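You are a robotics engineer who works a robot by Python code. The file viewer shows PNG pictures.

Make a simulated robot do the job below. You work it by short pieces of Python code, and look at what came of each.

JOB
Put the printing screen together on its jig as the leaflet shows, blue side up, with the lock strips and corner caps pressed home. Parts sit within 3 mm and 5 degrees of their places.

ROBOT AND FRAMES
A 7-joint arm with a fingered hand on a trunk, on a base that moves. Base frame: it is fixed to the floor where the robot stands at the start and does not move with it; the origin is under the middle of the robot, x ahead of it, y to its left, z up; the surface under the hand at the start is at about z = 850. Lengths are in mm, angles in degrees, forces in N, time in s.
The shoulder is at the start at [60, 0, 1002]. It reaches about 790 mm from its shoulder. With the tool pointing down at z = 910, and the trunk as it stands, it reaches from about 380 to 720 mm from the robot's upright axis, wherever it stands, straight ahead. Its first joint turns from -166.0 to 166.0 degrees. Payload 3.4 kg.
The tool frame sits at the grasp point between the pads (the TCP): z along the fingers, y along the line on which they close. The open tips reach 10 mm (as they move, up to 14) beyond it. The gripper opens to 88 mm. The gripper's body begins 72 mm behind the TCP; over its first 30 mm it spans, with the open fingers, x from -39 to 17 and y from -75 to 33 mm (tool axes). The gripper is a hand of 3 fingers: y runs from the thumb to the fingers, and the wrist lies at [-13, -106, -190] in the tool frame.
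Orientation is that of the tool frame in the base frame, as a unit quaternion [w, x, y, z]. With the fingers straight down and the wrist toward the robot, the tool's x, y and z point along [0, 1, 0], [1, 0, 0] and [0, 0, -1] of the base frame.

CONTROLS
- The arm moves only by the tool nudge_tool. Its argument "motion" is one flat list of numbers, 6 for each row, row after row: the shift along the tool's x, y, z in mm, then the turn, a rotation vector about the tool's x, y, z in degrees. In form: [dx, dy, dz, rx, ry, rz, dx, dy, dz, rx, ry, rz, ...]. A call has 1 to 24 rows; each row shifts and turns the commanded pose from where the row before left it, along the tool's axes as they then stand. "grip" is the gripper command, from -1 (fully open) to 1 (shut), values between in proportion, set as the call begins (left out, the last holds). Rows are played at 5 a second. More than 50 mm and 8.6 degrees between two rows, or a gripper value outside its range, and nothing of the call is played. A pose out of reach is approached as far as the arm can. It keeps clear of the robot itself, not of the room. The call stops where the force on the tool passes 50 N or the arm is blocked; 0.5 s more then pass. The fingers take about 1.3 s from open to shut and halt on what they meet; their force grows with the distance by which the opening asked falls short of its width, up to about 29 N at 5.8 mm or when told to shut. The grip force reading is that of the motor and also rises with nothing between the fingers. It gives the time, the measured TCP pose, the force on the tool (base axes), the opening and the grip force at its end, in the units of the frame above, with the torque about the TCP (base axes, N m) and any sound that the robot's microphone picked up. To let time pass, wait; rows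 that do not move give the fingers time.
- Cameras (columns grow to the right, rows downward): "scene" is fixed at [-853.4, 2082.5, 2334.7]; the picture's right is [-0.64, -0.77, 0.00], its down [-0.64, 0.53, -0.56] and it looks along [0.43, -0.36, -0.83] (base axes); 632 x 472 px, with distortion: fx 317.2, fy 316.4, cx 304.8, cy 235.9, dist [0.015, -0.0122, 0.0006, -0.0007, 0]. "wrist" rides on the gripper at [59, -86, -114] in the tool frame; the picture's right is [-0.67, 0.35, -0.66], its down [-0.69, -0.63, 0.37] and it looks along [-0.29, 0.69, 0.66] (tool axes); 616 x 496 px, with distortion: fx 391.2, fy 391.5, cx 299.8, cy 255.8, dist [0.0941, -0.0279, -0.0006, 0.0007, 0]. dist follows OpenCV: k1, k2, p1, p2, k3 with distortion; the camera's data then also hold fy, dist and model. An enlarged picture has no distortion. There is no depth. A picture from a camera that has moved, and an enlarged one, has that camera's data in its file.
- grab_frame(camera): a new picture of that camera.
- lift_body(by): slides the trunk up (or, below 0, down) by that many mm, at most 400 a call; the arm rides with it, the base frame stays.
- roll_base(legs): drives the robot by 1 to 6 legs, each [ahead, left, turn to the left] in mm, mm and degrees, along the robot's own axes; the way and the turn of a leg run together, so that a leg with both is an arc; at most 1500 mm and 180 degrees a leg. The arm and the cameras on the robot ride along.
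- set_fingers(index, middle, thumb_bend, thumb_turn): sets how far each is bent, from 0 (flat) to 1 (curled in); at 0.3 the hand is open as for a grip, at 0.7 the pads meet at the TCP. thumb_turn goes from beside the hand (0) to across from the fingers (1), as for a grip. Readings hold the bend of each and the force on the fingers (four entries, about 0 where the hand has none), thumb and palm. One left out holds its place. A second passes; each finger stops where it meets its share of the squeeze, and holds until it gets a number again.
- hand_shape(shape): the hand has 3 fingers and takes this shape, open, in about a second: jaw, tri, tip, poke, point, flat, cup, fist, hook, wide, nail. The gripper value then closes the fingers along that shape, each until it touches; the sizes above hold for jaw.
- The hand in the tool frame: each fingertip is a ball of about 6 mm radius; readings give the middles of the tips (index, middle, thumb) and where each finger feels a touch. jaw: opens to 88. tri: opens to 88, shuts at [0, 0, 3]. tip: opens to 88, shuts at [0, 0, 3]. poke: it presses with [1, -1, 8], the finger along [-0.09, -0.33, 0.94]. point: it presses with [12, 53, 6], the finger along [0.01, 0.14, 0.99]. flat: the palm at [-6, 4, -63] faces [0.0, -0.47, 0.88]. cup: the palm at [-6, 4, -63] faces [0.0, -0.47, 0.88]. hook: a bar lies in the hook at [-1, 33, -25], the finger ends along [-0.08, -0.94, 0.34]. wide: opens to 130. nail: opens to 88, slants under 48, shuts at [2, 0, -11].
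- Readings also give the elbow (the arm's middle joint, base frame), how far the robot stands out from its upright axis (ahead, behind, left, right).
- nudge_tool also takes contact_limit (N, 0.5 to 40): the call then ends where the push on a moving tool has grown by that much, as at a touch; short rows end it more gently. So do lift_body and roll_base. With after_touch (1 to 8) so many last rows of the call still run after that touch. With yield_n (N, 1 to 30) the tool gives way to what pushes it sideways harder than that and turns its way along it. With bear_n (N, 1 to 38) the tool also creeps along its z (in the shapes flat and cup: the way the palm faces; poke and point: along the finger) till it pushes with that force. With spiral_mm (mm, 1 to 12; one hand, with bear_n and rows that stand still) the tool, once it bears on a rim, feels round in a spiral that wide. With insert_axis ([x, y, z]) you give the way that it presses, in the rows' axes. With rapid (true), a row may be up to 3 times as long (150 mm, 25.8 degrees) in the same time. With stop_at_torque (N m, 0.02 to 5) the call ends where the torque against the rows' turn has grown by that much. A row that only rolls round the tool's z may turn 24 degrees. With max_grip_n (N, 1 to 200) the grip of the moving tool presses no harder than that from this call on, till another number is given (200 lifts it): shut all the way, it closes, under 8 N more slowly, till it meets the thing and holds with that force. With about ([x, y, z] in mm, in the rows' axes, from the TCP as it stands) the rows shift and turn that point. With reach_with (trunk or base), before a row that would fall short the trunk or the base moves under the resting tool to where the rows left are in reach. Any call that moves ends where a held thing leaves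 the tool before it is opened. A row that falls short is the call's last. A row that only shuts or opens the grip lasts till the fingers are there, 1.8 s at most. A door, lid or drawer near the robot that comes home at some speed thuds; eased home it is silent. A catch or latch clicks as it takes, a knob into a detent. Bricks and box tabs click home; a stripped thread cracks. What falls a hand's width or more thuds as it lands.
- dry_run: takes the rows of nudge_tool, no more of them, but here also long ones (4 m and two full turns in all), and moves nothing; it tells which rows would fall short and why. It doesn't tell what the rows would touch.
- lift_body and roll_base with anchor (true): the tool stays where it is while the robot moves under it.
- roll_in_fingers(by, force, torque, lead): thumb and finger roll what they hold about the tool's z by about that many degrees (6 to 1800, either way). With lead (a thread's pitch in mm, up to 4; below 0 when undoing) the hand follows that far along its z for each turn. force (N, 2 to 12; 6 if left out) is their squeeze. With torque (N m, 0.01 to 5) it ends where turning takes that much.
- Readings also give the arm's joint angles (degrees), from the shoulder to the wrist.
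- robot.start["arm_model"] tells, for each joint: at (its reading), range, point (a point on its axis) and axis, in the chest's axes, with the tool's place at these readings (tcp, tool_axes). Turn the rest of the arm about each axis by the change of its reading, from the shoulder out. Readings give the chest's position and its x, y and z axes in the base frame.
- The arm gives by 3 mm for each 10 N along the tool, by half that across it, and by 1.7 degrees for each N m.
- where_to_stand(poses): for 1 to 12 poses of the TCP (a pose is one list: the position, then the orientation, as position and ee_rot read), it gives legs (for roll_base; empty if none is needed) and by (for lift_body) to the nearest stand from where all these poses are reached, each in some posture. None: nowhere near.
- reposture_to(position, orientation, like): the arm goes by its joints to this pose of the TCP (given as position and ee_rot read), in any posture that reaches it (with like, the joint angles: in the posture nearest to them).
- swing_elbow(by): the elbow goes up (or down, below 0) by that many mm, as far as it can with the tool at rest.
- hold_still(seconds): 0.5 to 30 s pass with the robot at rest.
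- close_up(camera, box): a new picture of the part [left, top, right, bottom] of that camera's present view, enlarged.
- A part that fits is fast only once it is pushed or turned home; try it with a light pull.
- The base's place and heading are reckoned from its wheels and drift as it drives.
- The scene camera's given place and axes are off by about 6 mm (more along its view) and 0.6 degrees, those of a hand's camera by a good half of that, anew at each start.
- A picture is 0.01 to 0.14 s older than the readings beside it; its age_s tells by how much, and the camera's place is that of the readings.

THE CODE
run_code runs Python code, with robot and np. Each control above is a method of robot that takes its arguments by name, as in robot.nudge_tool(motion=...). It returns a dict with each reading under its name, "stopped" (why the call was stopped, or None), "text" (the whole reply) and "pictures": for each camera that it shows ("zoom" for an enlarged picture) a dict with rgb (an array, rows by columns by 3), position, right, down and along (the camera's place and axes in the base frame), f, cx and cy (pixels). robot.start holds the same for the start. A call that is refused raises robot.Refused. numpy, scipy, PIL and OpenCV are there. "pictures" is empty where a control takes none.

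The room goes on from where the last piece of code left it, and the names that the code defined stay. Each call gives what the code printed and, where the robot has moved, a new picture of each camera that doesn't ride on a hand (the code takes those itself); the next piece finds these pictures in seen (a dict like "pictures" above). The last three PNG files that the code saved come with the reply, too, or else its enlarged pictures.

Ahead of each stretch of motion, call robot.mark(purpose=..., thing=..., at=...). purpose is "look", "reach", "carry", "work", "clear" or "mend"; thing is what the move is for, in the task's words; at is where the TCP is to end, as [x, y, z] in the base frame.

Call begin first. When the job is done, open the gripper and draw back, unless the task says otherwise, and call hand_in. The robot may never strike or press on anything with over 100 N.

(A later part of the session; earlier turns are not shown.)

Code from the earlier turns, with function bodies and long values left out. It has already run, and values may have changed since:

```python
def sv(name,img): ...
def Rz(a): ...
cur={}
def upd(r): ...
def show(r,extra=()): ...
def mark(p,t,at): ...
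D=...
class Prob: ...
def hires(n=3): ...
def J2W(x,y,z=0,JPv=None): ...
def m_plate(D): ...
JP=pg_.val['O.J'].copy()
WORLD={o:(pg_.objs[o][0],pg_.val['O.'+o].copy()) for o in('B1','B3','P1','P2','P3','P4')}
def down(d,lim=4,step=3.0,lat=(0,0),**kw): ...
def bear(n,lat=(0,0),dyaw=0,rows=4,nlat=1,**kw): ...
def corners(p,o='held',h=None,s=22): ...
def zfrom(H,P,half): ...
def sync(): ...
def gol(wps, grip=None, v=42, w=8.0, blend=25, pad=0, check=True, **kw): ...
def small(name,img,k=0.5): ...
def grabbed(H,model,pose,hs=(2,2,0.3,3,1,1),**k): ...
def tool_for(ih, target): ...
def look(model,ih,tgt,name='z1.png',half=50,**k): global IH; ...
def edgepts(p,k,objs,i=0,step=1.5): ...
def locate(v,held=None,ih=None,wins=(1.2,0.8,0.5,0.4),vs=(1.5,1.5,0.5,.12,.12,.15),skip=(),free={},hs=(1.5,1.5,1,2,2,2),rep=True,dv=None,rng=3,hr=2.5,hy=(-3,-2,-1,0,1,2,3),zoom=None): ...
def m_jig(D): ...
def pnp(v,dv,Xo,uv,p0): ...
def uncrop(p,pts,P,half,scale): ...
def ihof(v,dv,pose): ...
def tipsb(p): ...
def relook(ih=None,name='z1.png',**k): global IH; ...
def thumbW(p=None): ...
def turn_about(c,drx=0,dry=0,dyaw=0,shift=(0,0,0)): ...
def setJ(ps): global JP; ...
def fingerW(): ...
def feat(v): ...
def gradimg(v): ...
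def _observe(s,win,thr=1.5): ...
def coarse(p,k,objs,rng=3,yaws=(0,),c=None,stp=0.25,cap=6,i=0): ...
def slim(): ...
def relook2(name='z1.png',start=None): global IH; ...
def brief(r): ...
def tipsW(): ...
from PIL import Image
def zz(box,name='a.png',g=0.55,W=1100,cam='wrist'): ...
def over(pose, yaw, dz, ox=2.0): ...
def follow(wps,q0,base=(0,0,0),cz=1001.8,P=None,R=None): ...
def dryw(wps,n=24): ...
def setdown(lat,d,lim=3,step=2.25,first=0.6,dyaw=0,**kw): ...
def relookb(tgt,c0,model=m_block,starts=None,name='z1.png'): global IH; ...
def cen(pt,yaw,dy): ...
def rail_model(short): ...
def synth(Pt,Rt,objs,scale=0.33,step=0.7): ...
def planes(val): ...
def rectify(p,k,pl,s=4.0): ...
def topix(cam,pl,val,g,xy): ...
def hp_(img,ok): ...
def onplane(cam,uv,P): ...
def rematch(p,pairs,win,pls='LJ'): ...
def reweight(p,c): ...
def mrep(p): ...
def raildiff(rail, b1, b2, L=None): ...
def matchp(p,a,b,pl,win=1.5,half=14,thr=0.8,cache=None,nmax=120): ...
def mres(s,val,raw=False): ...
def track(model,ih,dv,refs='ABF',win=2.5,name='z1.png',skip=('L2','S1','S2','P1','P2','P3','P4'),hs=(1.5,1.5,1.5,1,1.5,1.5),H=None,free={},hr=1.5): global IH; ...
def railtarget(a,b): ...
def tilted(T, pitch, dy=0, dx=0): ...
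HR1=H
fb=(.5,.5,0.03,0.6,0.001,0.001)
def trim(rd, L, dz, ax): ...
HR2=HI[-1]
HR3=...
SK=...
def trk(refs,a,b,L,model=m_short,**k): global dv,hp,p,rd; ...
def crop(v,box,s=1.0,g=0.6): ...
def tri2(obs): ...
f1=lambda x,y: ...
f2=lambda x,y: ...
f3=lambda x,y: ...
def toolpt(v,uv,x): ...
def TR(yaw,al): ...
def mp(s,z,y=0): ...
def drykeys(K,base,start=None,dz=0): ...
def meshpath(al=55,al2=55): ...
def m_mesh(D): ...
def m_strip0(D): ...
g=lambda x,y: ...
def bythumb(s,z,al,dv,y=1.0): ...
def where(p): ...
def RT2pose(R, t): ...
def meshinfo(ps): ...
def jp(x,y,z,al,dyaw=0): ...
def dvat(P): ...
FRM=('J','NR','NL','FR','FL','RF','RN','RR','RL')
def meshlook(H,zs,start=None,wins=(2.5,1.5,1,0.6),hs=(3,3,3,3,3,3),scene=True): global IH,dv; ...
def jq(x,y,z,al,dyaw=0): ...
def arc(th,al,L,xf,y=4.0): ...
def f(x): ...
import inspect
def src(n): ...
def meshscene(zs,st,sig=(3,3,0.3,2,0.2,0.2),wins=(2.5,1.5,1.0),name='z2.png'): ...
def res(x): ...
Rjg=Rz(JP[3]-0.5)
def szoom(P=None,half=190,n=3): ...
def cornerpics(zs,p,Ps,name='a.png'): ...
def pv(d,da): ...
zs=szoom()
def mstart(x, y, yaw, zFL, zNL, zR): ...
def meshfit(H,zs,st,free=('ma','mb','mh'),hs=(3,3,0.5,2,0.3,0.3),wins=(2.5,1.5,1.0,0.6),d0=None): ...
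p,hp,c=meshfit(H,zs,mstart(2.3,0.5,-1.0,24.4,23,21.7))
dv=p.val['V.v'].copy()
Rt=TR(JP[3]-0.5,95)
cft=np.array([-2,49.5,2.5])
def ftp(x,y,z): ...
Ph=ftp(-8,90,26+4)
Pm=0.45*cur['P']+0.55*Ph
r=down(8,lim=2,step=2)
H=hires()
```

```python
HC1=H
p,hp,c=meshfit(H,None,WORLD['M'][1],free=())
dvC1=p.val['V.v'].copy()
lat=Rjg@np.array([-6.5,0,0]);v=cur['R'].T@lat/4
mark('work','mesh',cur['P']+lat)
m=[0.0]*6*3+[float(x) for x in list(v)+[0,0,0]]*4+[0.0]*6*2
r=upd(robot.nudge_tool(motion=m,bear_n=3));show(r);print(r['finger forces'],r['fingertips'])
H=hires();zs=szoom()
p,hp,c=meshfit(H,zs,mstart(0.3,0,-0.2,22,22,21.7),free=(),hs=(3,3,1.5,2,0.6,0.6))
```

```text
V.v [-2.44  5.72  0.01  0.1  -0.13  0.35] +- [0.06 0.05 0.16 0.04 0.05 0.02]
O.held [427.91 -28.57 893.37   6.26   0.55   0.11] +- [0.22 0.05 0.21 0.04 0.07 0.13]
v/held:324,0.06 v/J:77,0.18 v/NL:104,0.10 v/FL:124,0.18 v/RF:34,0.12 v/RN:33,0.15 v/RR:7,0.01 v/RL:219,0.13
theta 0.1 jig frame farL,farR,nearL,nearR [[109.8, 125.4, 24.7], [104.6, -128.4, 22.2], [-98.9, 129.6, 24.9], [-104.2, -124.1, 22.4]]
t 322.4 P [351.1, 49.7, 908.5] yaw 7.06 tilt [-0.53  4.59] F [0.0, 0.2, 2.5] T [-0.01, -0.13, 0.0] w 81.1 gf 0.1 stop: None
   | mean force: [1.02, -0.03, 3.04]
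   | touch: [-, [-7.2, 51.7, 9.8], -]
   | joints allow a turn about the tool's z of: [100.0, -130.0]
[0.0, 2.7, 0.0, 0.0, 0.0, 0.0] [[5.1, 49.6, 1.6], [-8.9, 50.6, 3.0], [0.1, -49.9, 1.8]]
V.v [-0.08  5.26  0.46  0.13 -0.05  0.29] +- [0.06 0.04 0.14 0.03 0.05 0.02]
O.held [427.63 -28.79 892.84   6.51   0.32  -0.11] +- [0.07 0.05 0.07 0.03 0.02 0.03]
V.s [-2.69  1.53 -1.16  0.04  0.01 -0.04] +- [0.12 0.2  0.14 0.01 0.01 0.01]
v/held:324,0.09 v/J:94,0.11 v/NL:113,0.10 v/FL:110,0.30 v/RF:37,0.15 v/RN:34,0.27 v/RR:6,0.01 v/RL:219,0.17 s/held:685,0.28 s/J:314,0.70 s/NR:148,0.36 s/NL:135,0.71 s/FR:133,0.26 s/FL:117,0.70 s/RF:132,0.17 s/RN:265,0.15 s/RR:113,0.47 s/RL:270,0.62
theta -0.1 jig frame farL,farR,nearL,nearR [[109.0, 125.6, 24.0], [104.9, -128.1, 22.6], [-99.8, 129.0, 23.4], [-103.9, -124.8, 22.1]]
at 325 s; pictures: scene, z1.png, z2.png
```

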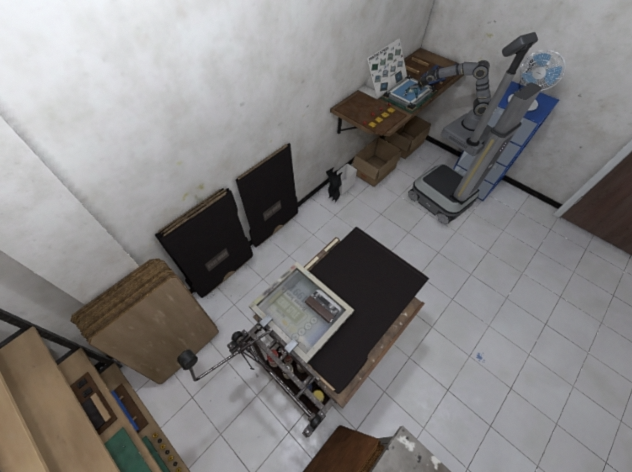

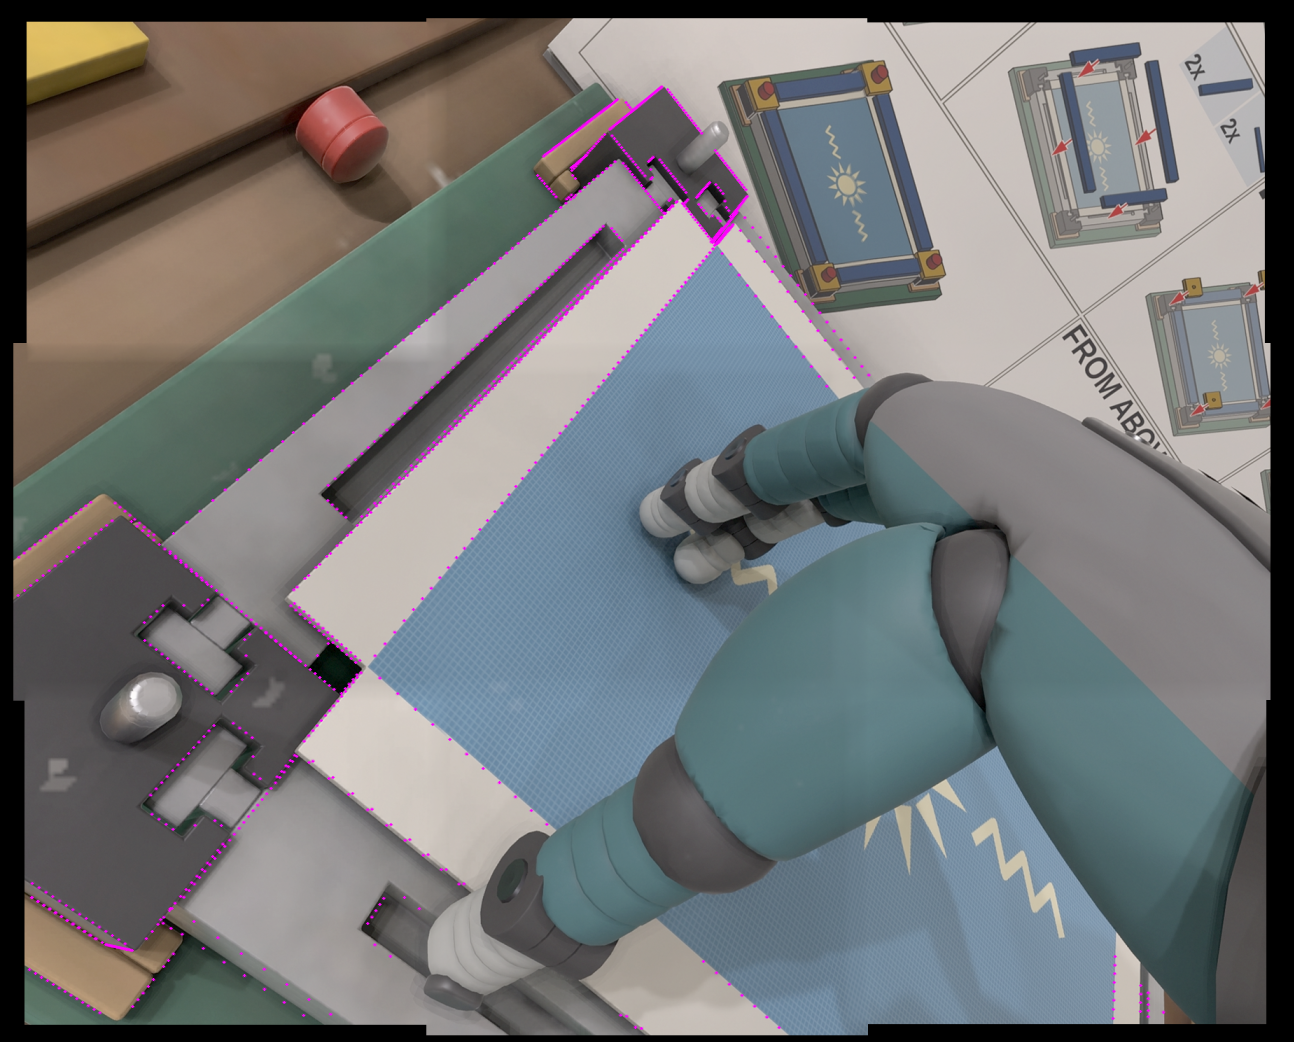

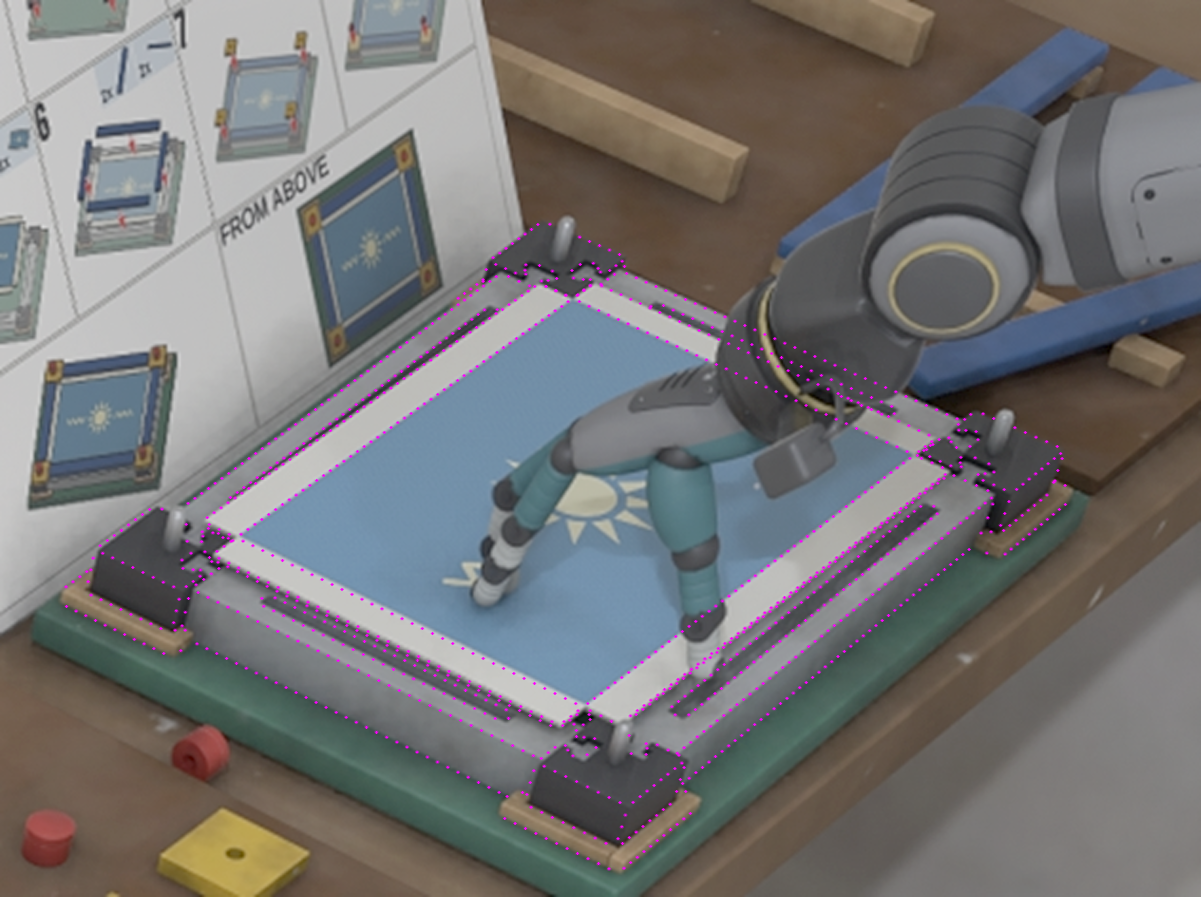

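```python
dv=np.array([-1.3,5.5,0.2,0,0,0.35]);WORLD['M']=(m_mesh,hp.copy())
cft=np.array([-8.9,49.5,4.0])
Ph=ftp(118.5,95,21.7+3.5)
Pc,Rc=sync()
W=[(Pc+np.array([3,0,12]),Rt),(Ph+np.array([-8,-1,14]),Rt),(Ph,Rt)]
mark('reach','mesh',Ph)
r=gol(W,v=28,w=5,blend=10)
print(r['fingertips'])
H=hires()
p,hp,c=meshfit(H,None,WORLD['M'][1],free=(),hs=(3,3,1.5,2,0.6,0.6),d0=dv)
dv=p.val['V.v'].copy()
def tipsjig(H,dv): return ((np.array(cur['r']['fingertips'])@(Rz(dv[5])@H['tR']).T+H['tP']+dv[:3]-JP[:3])@Rz(JP[3])).round(1)
print(tipsjig(H,dv))
```

```text
t 329.1 P [482.0, 77.3, 907.8] yaw 6.99 tilt [-0.48  5.17] F [-0.6, -0.7, 0.3] T [0.01, 0.01, -0.01] w 80.6 gf 0.2 stop: None
   | joints allow a turn about the tool's z of: [30.0, -50.0]
   aim [481.99  77.42 907.33] rows 7 joints [-27.0, 47.9, -7.3, 52.8, -3.2, 48.7, 16.7]
[[5.1, 49.6, 1.6], [-8.9, 50.6, 3.0], [0.1, -49.9, 1.8]]
V.v [-0.62  5.51 -0.08 -0.05 -0.1   0.33] +- [0.17 0.05 0.22 0.05 0.1  0.04]
O.held [427.62 -28.67 893.59   6.34   0.43   0.27] +- [0.54 0.14 0.9  0.12 0.2  0.36]
v/held:197,0.06 v/J:89,0.13 v/FR:15,0.19 v/FL:132,0.09 v/RF:86,0.05 v/RL:147,0.08
theta 0.2 jig frame farL,farR,nearL,nearR [[109.4, 125.4, 24.4], [104.5, -128.3, 22.4], [-99.4, 129.4, 25.2], [-104.3, -124.3, 23.2]]
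[[119.2 109.3  33.7]
 [120.   95.3  32.1]
 [ 20.1 104.6  42.5]]
at 331 s; pictures: scene, z1.png
```

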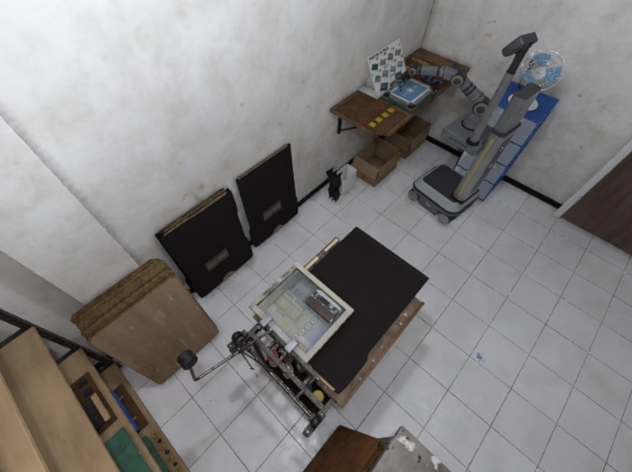

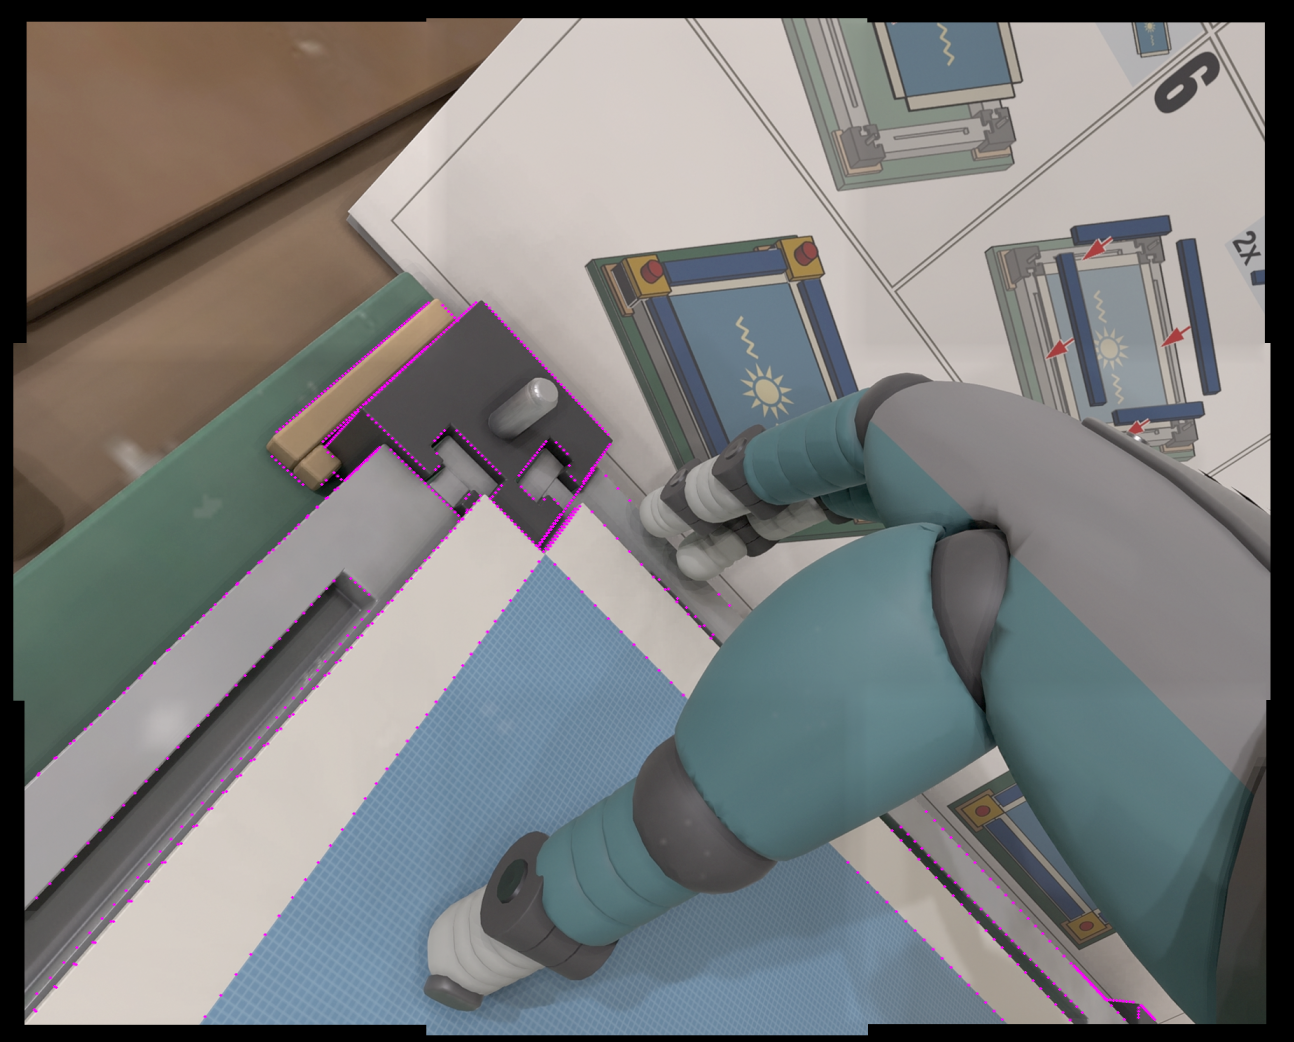

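```python
mark('work','mesh',cur['P']+Rjg@np.array([-11,0.5,-3]))
r=setdown((-2.0,-0.2),4.2,lim=2,step=1.5,first=1.2);print(r['finger forces'],r['fingertips'])
H=hires()
p,hp,c=meshfit(H,None,WORLD['M'][1],free=(),hs=(1,1,0.5,1,0.3,0.3),d0=dv)
dv=p.val['V.v'].copy();print(tipsjig(H,dv))
```

```text
t 332.4 P [480.4, 78.5, 905.0] yaw 7.06 tilt [-0.63  4.99] F [-0.4, -0.1, 0.7] T [0.01, -0.05, 0.04] w 80.5 gf 0.1 stop: None
   | touch: [-, [-7.7, 52.2, 9.2], -]
   | joints allow a turn about the tool's z of: [30.0, -50.0]
[0.0, 1.7, 0.1, 0.0, 0.0, 0.0] [[5.1, 49.6, 1.6], [-8.9, 50.6, 3.0], [0.1, -49.9, 1.8]]
V.v [-0.28  5.1  -0.54  0.16 -0.11  0.25] +- [0.17 0.05 0.2  0.05 0.1  0.03]
O.held [427.65 -28.69 892.98   6.29   0.36  -0.04] +- [0.41 0.11 0.43 0.11 0.17 0.23]
v/held:196,0.11 v/J:84,0.14 v/FR:13,0.35 v/FL:128,0.23 v/RF:85,0.07 v/RL:151,0.13
theta -0.1 jig frame farL,farR,nearL,nearR [[109.5, 125.3, 24.1], [104.4, -128.4, 22.5], [-99.3, 129.5, 23.8], [-104.4, -124.2, 22.3]]
[[118.3 109.9  30.4]
 [119.1  95.9  28.9]
 [ 19.2 105.2  39. ]]
at 334 s; pictures: scene, z1.png
```

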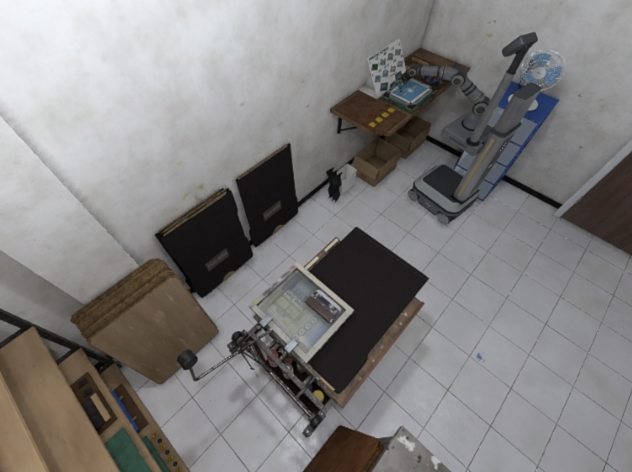

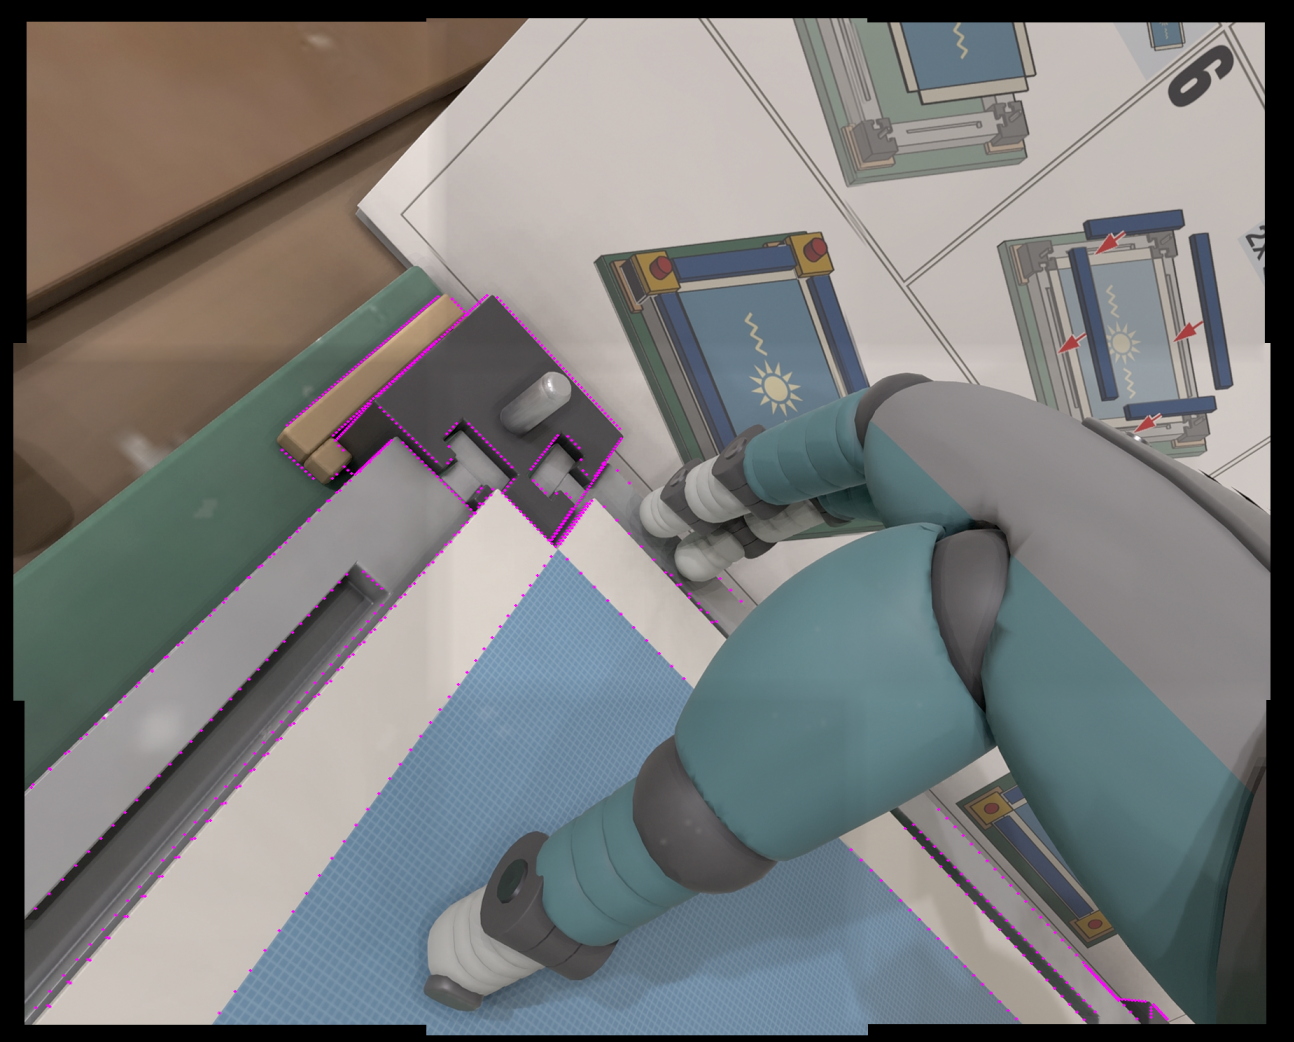

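```python
r=down(0.001,lim=4,step=1e9,lat=(0,0)) if False else None
v=cur['R'].T@(Rjg@np.array([-11.0,0.4,0.1]))/4
r=upd(robot.nudge_tool(motion=[float(x) for x in list(v)+[0,0,0]]*4,contact_limit=4));show(r);print(r['finger forces'],r['fingertips'])
H=hires();zs=szoom()
p,hp,c=meshfit(H,zs,mstart(1.0,0,-0.4,23,23,21.7),free=(),hs=(3,3,1.5,2,0.6,0.6),d0=dv,wins=(3,2.5,1.5,1,0.6))
dv=p.val['V.v'].copy();print(tipsjig(H,dv))
```

```text
t 337.8 P [470.6, 77.2, 904.0] yaw 6.98 tilt [-0.63  5.  ] F [0.5, -1.0, 0.6] T [0.02, -0.04, -0.04] w 81.4 gf 0.1 stop: None
   | touch: [-, [-8.7, 47.2, 6.8], -]
   | joints allow a turn about the tool's z of: [40.0, -60.0]
[0.2, 1.3, 0.1, 0.0, 0.0, 0.1] [[5.1, 49.6, 1.6], [-8.9, 50.6, 3.0], [0.1, -49.9, 1.8]]
V.v [-1.87  5.16 -0.98  0.07 -0.13  0.33] +- [0.15 0.04 0.18 0.04 0.1  0.03]
O.held [423.52 -30.24 892.27   7.55   0.07  -0.1 ] +- [0.09 0.08 0.08 0.04 0.02 0.04]
V.s [-4.02  4.13  0.53  0.04  0.   -0.03] +- [0.13 0.2  0.14 0.01 0.01 0.01]
v/held:199,0.08 v/J:73,0.07 v/FR:4,0.38 v/FL:142,0.10 v/RF:114,0.04 v/RL:176,0.06 s/held:626,0.24 s/J:299,0.61 s/NR:148,0.34 s/NL:141,0.78 s/FR:49,1.06 s/FL:135,0.45 s/RF:135,0.25 s/RN:262,0.29 s/RR:127,0.30 s/RL:260,0.37
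theta -0.1 jig frame farL,farR,nearL,nearR [[102.4, 126.6, 22.8], [102.9, -127.2, 22.5], [-106.4, 126.2, 22.4], [-105.9, -127.6, 22.1]]
[[106.5 110.1  28.9]
 [107.3  96.1  27.4]
 [  7.4 105.3  37.4]]
at 340 s; pictures: scene, z1.png, z2.png
```

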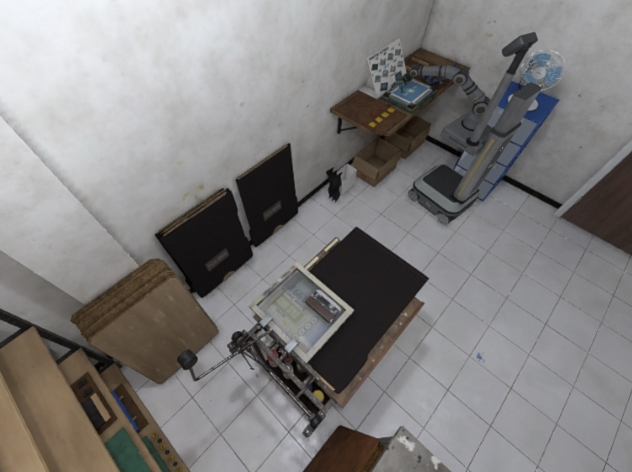

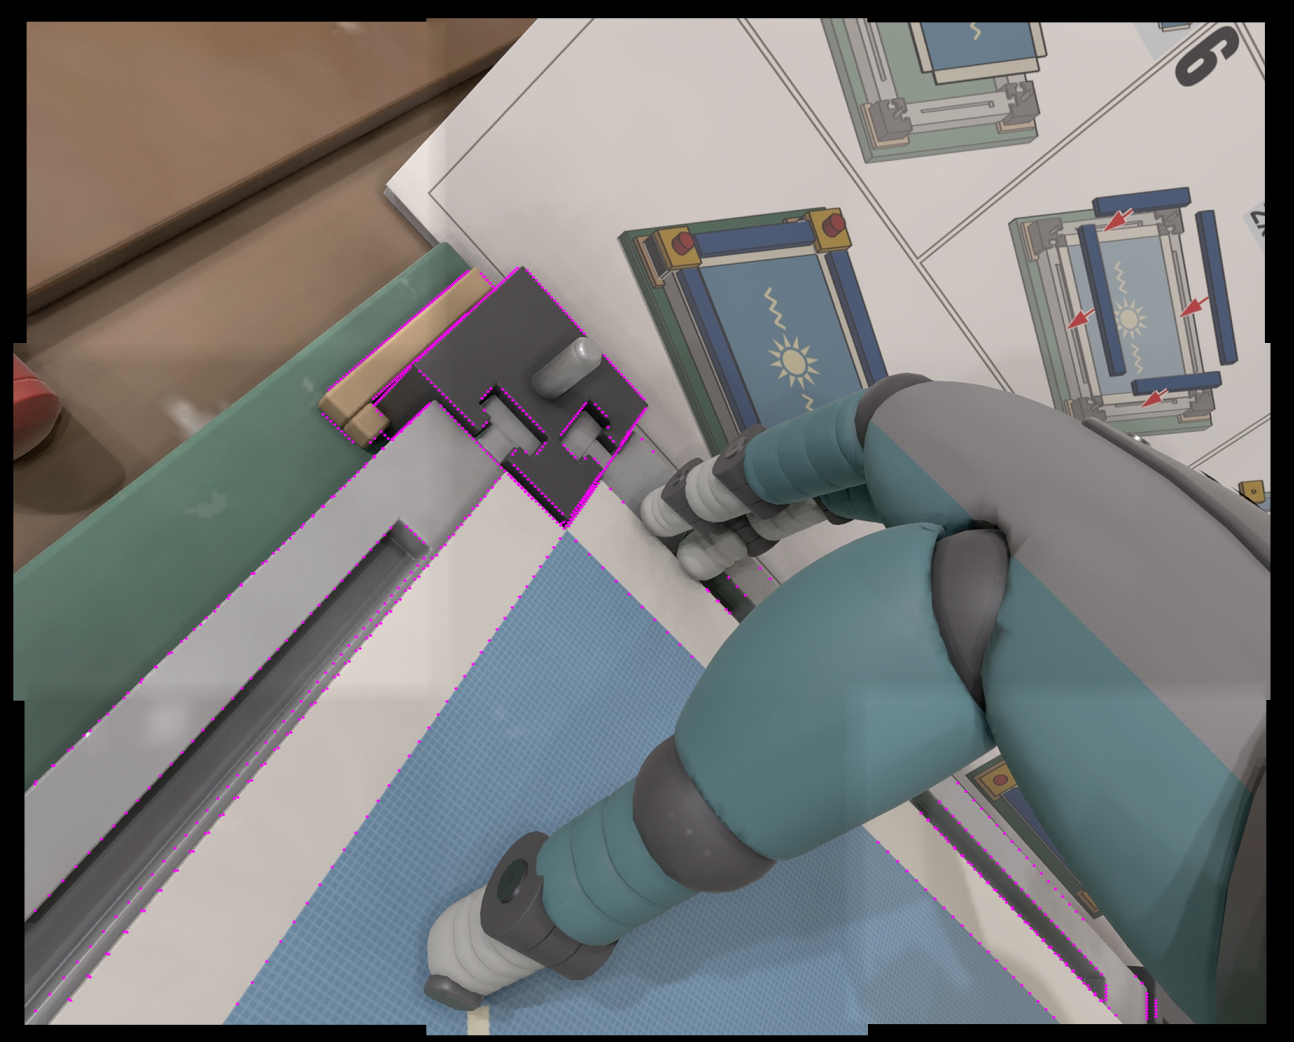

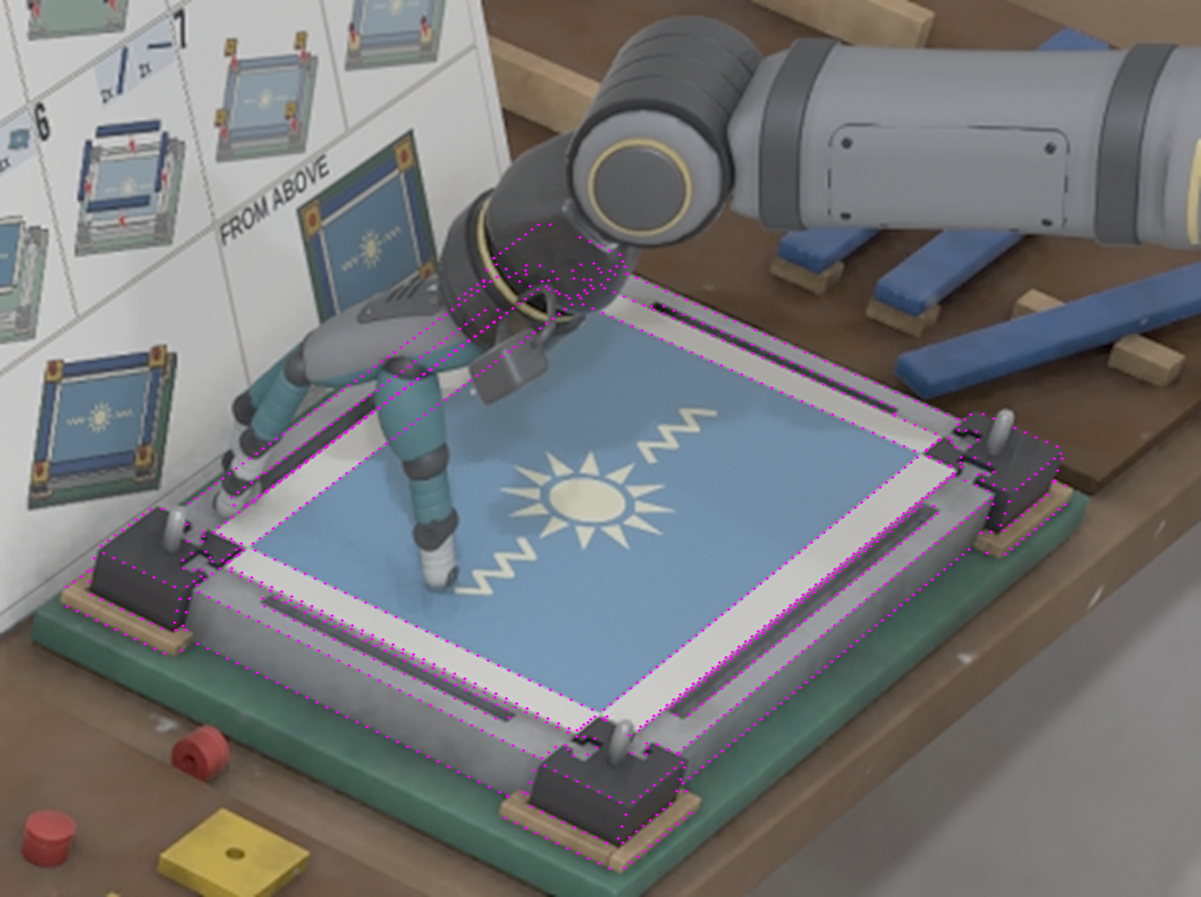

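```python
WORLD['M']=(m_mesh,hp.copy())
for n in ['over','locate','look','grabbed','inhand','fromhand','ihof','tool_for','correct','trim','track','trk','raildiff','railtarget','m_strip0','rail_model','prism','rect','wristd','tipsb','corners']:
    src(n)
print(FRM,SK,fb)
```

```text
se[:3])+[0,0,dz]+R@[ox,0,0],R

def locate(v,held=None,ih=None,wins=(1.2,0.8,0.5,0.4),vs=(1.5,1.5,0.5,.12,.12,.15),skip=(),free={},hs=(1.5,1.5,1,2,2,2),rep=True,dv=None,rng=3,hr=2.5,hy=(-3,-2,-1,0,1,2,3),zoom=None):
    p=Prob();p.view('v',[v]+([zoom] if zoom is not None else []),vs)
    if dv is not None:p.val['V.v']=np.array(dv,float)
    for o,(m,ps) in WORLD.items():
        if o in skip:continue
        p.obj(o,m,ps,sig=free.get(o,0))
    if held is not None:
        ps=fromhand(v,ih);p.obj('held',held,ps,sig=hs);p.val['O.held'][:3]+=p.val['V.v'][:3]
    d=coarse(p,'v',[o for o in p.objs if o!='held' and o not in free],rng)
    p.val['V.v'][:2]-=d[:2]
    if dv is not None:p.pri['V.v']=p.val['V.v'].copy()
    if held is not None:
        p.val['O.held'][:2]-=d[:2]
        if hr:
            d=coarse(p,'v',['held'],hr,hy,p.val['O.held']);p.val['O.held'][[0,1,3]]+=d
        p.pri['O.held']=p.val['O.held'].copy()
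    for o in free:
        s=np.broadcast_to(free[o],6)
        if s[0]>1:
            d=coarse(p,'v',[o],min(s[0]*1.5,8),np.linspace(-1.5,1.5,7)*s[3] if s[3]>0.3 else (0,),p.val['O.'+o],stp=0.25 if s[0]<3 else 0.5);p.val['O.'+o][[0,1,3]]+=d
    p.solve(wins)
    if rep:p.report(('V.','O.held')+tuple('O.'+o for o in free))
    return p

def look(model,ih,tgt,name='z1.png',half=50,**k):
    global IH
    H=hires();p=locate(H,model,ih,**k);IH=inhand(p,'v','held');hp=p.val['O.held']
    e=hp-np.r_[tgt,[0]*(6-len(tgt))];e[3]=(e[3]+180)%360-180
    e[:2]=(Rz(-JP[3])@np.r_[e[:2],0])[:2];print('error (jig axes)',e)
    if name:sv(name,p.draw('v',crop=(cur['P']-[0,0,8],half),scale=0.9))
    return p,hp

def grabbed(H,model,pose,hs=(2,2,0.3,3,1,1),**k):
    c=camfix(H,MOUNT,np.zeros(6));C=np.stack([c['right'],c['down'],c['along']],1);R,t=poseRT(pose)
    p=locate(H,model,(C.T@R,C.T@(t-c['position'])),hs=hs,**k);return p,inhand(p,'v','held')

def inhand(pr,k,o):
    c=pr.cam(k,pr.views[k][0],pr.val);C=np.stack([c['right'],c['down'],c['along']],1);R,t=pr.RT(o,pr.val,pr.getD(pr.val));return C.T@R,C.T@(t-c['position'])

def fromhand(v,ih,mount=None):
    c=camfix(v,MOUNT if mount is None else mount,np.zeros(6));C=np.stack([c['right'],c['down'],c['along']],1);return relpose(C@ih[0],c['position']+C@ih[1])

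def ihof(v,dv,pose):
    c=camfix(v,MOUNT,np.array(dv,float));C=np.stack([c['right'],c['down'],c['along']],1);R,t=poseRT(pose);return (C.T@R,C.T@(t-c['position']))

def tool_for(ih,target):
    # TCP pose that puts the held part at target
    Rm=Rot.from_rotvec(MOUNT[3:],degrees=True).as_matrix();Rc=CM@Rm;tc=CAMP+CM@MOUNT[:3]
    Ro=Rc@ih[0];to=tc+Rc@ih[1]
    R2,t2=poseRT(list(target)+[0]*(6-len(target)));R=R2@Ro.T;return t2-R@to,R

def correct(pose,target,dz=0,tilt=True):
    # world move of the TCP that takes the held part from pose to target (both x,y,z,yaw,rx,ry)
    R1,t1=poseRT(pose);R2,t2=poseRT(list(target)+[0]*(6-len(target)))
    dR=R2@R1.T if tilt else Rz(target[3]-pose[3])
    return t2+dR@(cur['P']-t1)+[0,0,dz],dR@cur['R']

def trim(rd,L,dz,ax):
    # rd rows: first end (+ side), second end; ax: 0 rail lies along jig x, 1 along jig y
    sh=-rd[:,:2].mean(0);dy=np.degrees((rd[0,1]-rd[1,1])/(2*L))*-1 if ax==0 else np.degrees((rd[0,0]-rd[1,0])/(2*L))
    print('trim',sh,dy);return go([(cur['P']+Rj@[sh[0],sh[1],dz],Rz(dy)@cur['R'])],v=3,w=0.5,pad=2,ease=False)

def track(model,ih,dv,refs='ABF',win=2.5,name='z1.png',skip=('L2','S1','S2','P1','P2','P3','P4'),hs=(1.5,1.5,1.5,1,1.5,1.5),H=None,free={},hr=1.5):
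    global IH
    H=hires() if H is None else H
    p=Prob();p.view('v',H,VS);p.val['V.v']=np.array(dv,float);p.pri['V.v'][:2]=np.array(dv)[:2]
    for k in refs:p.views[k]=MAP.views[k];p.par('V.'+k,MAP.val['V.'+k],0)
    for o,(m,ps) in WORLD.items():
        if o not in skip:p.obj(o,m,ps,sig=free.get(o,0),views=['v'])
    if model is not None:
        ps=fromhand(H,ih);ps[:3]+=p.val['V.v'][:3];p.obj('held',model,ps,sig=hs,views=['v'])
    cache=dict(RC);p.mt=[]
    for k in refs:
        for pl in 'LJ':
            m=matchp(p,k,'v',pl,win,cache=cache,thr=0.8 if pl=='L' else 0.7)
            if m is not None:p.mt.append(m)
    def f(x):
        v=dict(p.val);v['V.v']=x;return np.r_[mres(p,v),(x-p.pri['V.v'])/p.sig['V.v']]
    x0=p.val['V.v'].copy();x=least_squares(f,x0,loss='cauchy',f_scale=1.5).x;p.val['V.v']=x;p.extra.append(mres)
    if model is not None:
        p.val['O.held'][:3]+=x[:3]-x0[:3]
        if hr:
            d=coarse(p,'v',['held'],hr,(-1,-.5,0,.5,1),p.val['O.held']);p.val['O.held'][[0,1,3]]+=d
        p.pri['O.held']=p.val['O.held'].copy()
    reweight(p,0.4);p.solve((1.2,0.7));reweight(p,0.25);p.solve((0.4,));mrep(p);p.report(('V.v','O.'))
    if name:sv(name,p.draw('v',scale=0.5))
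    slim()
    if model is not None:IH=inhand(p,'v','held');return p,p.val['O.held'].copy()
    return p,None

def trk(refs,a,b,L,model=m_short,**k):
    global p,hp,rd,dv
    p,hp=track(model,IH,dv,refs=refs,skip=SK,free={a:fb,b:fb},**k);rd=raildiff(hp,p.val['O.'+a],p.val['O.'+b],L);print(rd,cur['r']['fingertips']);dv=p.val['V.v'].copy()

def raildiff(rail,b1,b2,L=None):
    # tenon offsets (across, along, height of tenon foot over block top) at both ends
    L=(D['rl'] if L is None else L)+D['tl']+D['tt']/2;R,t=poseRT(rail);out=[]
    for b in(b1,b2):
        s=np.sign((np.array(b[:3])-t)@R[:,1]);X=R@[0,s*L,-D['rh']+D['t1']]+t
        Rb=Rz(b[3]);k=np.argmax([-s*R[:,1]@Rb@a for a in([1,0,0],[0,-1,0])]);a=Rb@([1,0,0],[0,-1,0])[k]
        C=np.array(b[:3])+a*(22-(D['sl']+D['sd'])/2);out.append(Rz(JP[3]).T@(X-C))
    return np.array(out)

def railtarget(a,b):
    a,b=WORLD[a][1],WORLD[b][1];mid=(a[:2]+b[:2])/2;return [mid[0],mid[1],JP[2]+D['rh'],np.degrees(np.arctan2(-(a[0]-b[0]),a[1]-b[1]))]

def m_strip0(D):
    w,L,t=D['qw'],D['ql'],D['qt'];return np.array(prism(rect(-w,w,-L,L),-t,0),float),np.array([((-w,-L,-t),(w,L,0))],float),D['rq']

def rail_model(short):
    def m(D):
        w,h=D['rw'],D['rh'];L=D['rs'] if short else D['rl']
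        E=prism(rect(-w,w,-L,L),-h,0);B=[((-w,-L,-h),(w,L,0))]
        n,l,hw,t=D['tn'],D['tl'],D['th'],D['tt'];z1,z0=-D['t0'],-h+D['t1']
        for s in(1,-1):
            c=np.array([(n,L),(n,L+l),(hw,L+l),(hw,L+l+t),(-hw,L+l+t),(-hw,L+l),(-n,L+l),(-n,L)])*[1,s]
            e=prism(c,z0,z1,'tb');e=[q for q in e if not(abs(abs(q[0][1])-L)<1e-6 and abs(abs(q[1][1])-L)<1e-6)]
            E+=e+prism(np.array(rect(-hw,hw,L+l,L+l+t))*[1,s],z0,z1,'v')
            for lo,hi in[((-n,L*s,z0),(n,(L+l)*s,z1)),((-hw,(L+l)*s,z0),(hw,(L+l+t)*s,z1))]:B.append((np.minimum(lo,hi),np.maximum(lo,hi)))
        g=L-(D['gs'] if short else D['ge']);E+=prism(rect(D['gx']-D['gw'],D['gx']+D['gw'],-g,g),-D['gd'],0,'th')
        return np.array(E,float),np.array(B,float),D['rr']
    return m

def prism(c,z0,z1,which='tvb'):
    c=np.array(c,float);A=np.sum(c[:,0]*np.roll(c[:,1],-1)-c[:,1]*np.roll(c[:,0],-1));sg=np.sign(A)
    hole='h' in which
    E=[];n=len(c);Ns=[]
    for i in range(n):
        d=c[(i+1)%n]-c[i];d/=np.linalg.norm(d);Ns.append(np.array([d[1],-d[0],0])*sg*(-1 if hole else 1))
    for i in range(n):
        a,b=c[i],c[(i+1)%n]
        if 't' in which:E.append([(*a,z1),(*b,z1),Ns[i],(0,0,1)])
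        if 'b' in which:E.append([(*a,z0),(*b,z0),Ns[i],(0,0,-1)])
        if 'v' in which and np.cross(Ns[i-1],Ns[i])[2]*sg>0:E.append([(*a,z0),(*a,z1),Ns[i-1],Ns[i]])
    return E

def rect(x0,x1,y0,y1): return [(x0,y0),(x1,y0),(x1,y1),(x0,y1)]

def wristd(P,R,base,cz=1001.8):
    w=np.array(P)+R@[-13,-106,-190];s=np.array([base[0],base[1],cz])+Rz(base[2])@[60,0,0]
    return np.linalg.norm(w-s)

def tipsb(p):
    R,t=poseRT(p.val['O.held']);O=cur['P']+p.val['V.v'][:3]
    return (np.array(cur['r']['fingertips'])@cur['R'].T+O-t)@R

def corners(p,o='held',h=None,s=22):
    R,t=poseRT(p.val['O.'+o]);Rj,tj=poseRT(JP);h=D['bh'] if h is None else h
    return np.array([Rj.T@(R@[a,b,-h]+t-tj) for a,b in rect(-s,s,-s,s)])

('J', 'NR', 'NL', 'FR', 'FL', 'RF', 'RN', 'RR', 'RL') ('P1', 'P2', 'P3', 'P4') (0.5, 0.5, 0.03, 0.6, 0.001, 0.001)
at 340 s; pictures: none, as the robot has not moved
```

```python
def g8(v,g=0.6): return (np.clip(v['rgb']/255.,0,1)**g*255).astype(np.uint8)
def sh(v,name='a.png',W=1200,box=None,g=0.6):
    im=Image.fromarray(g8(v,g))
    if box is not None: im=im.crop([int(x) for x in box])
    im.resize((W,int(W*im.size[1]/im.size[0])),Image.LANCZOS).save(name)
sh(HR1,'a.png');sh(HR2,'b.png');sh(HR3,'c.png')
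print(HR1['rgb'].shape,HR1['tP'],HR2['tP'],HR3['tP'])
```

```text
(1488, 1848, 3) [ 445.78 -180.24  919.99] [ 446.79 -181.62  887.69] [ 448.7  -180.92  952.8 ]
at 340 s; pictures: a.png, b.png, c.png
```

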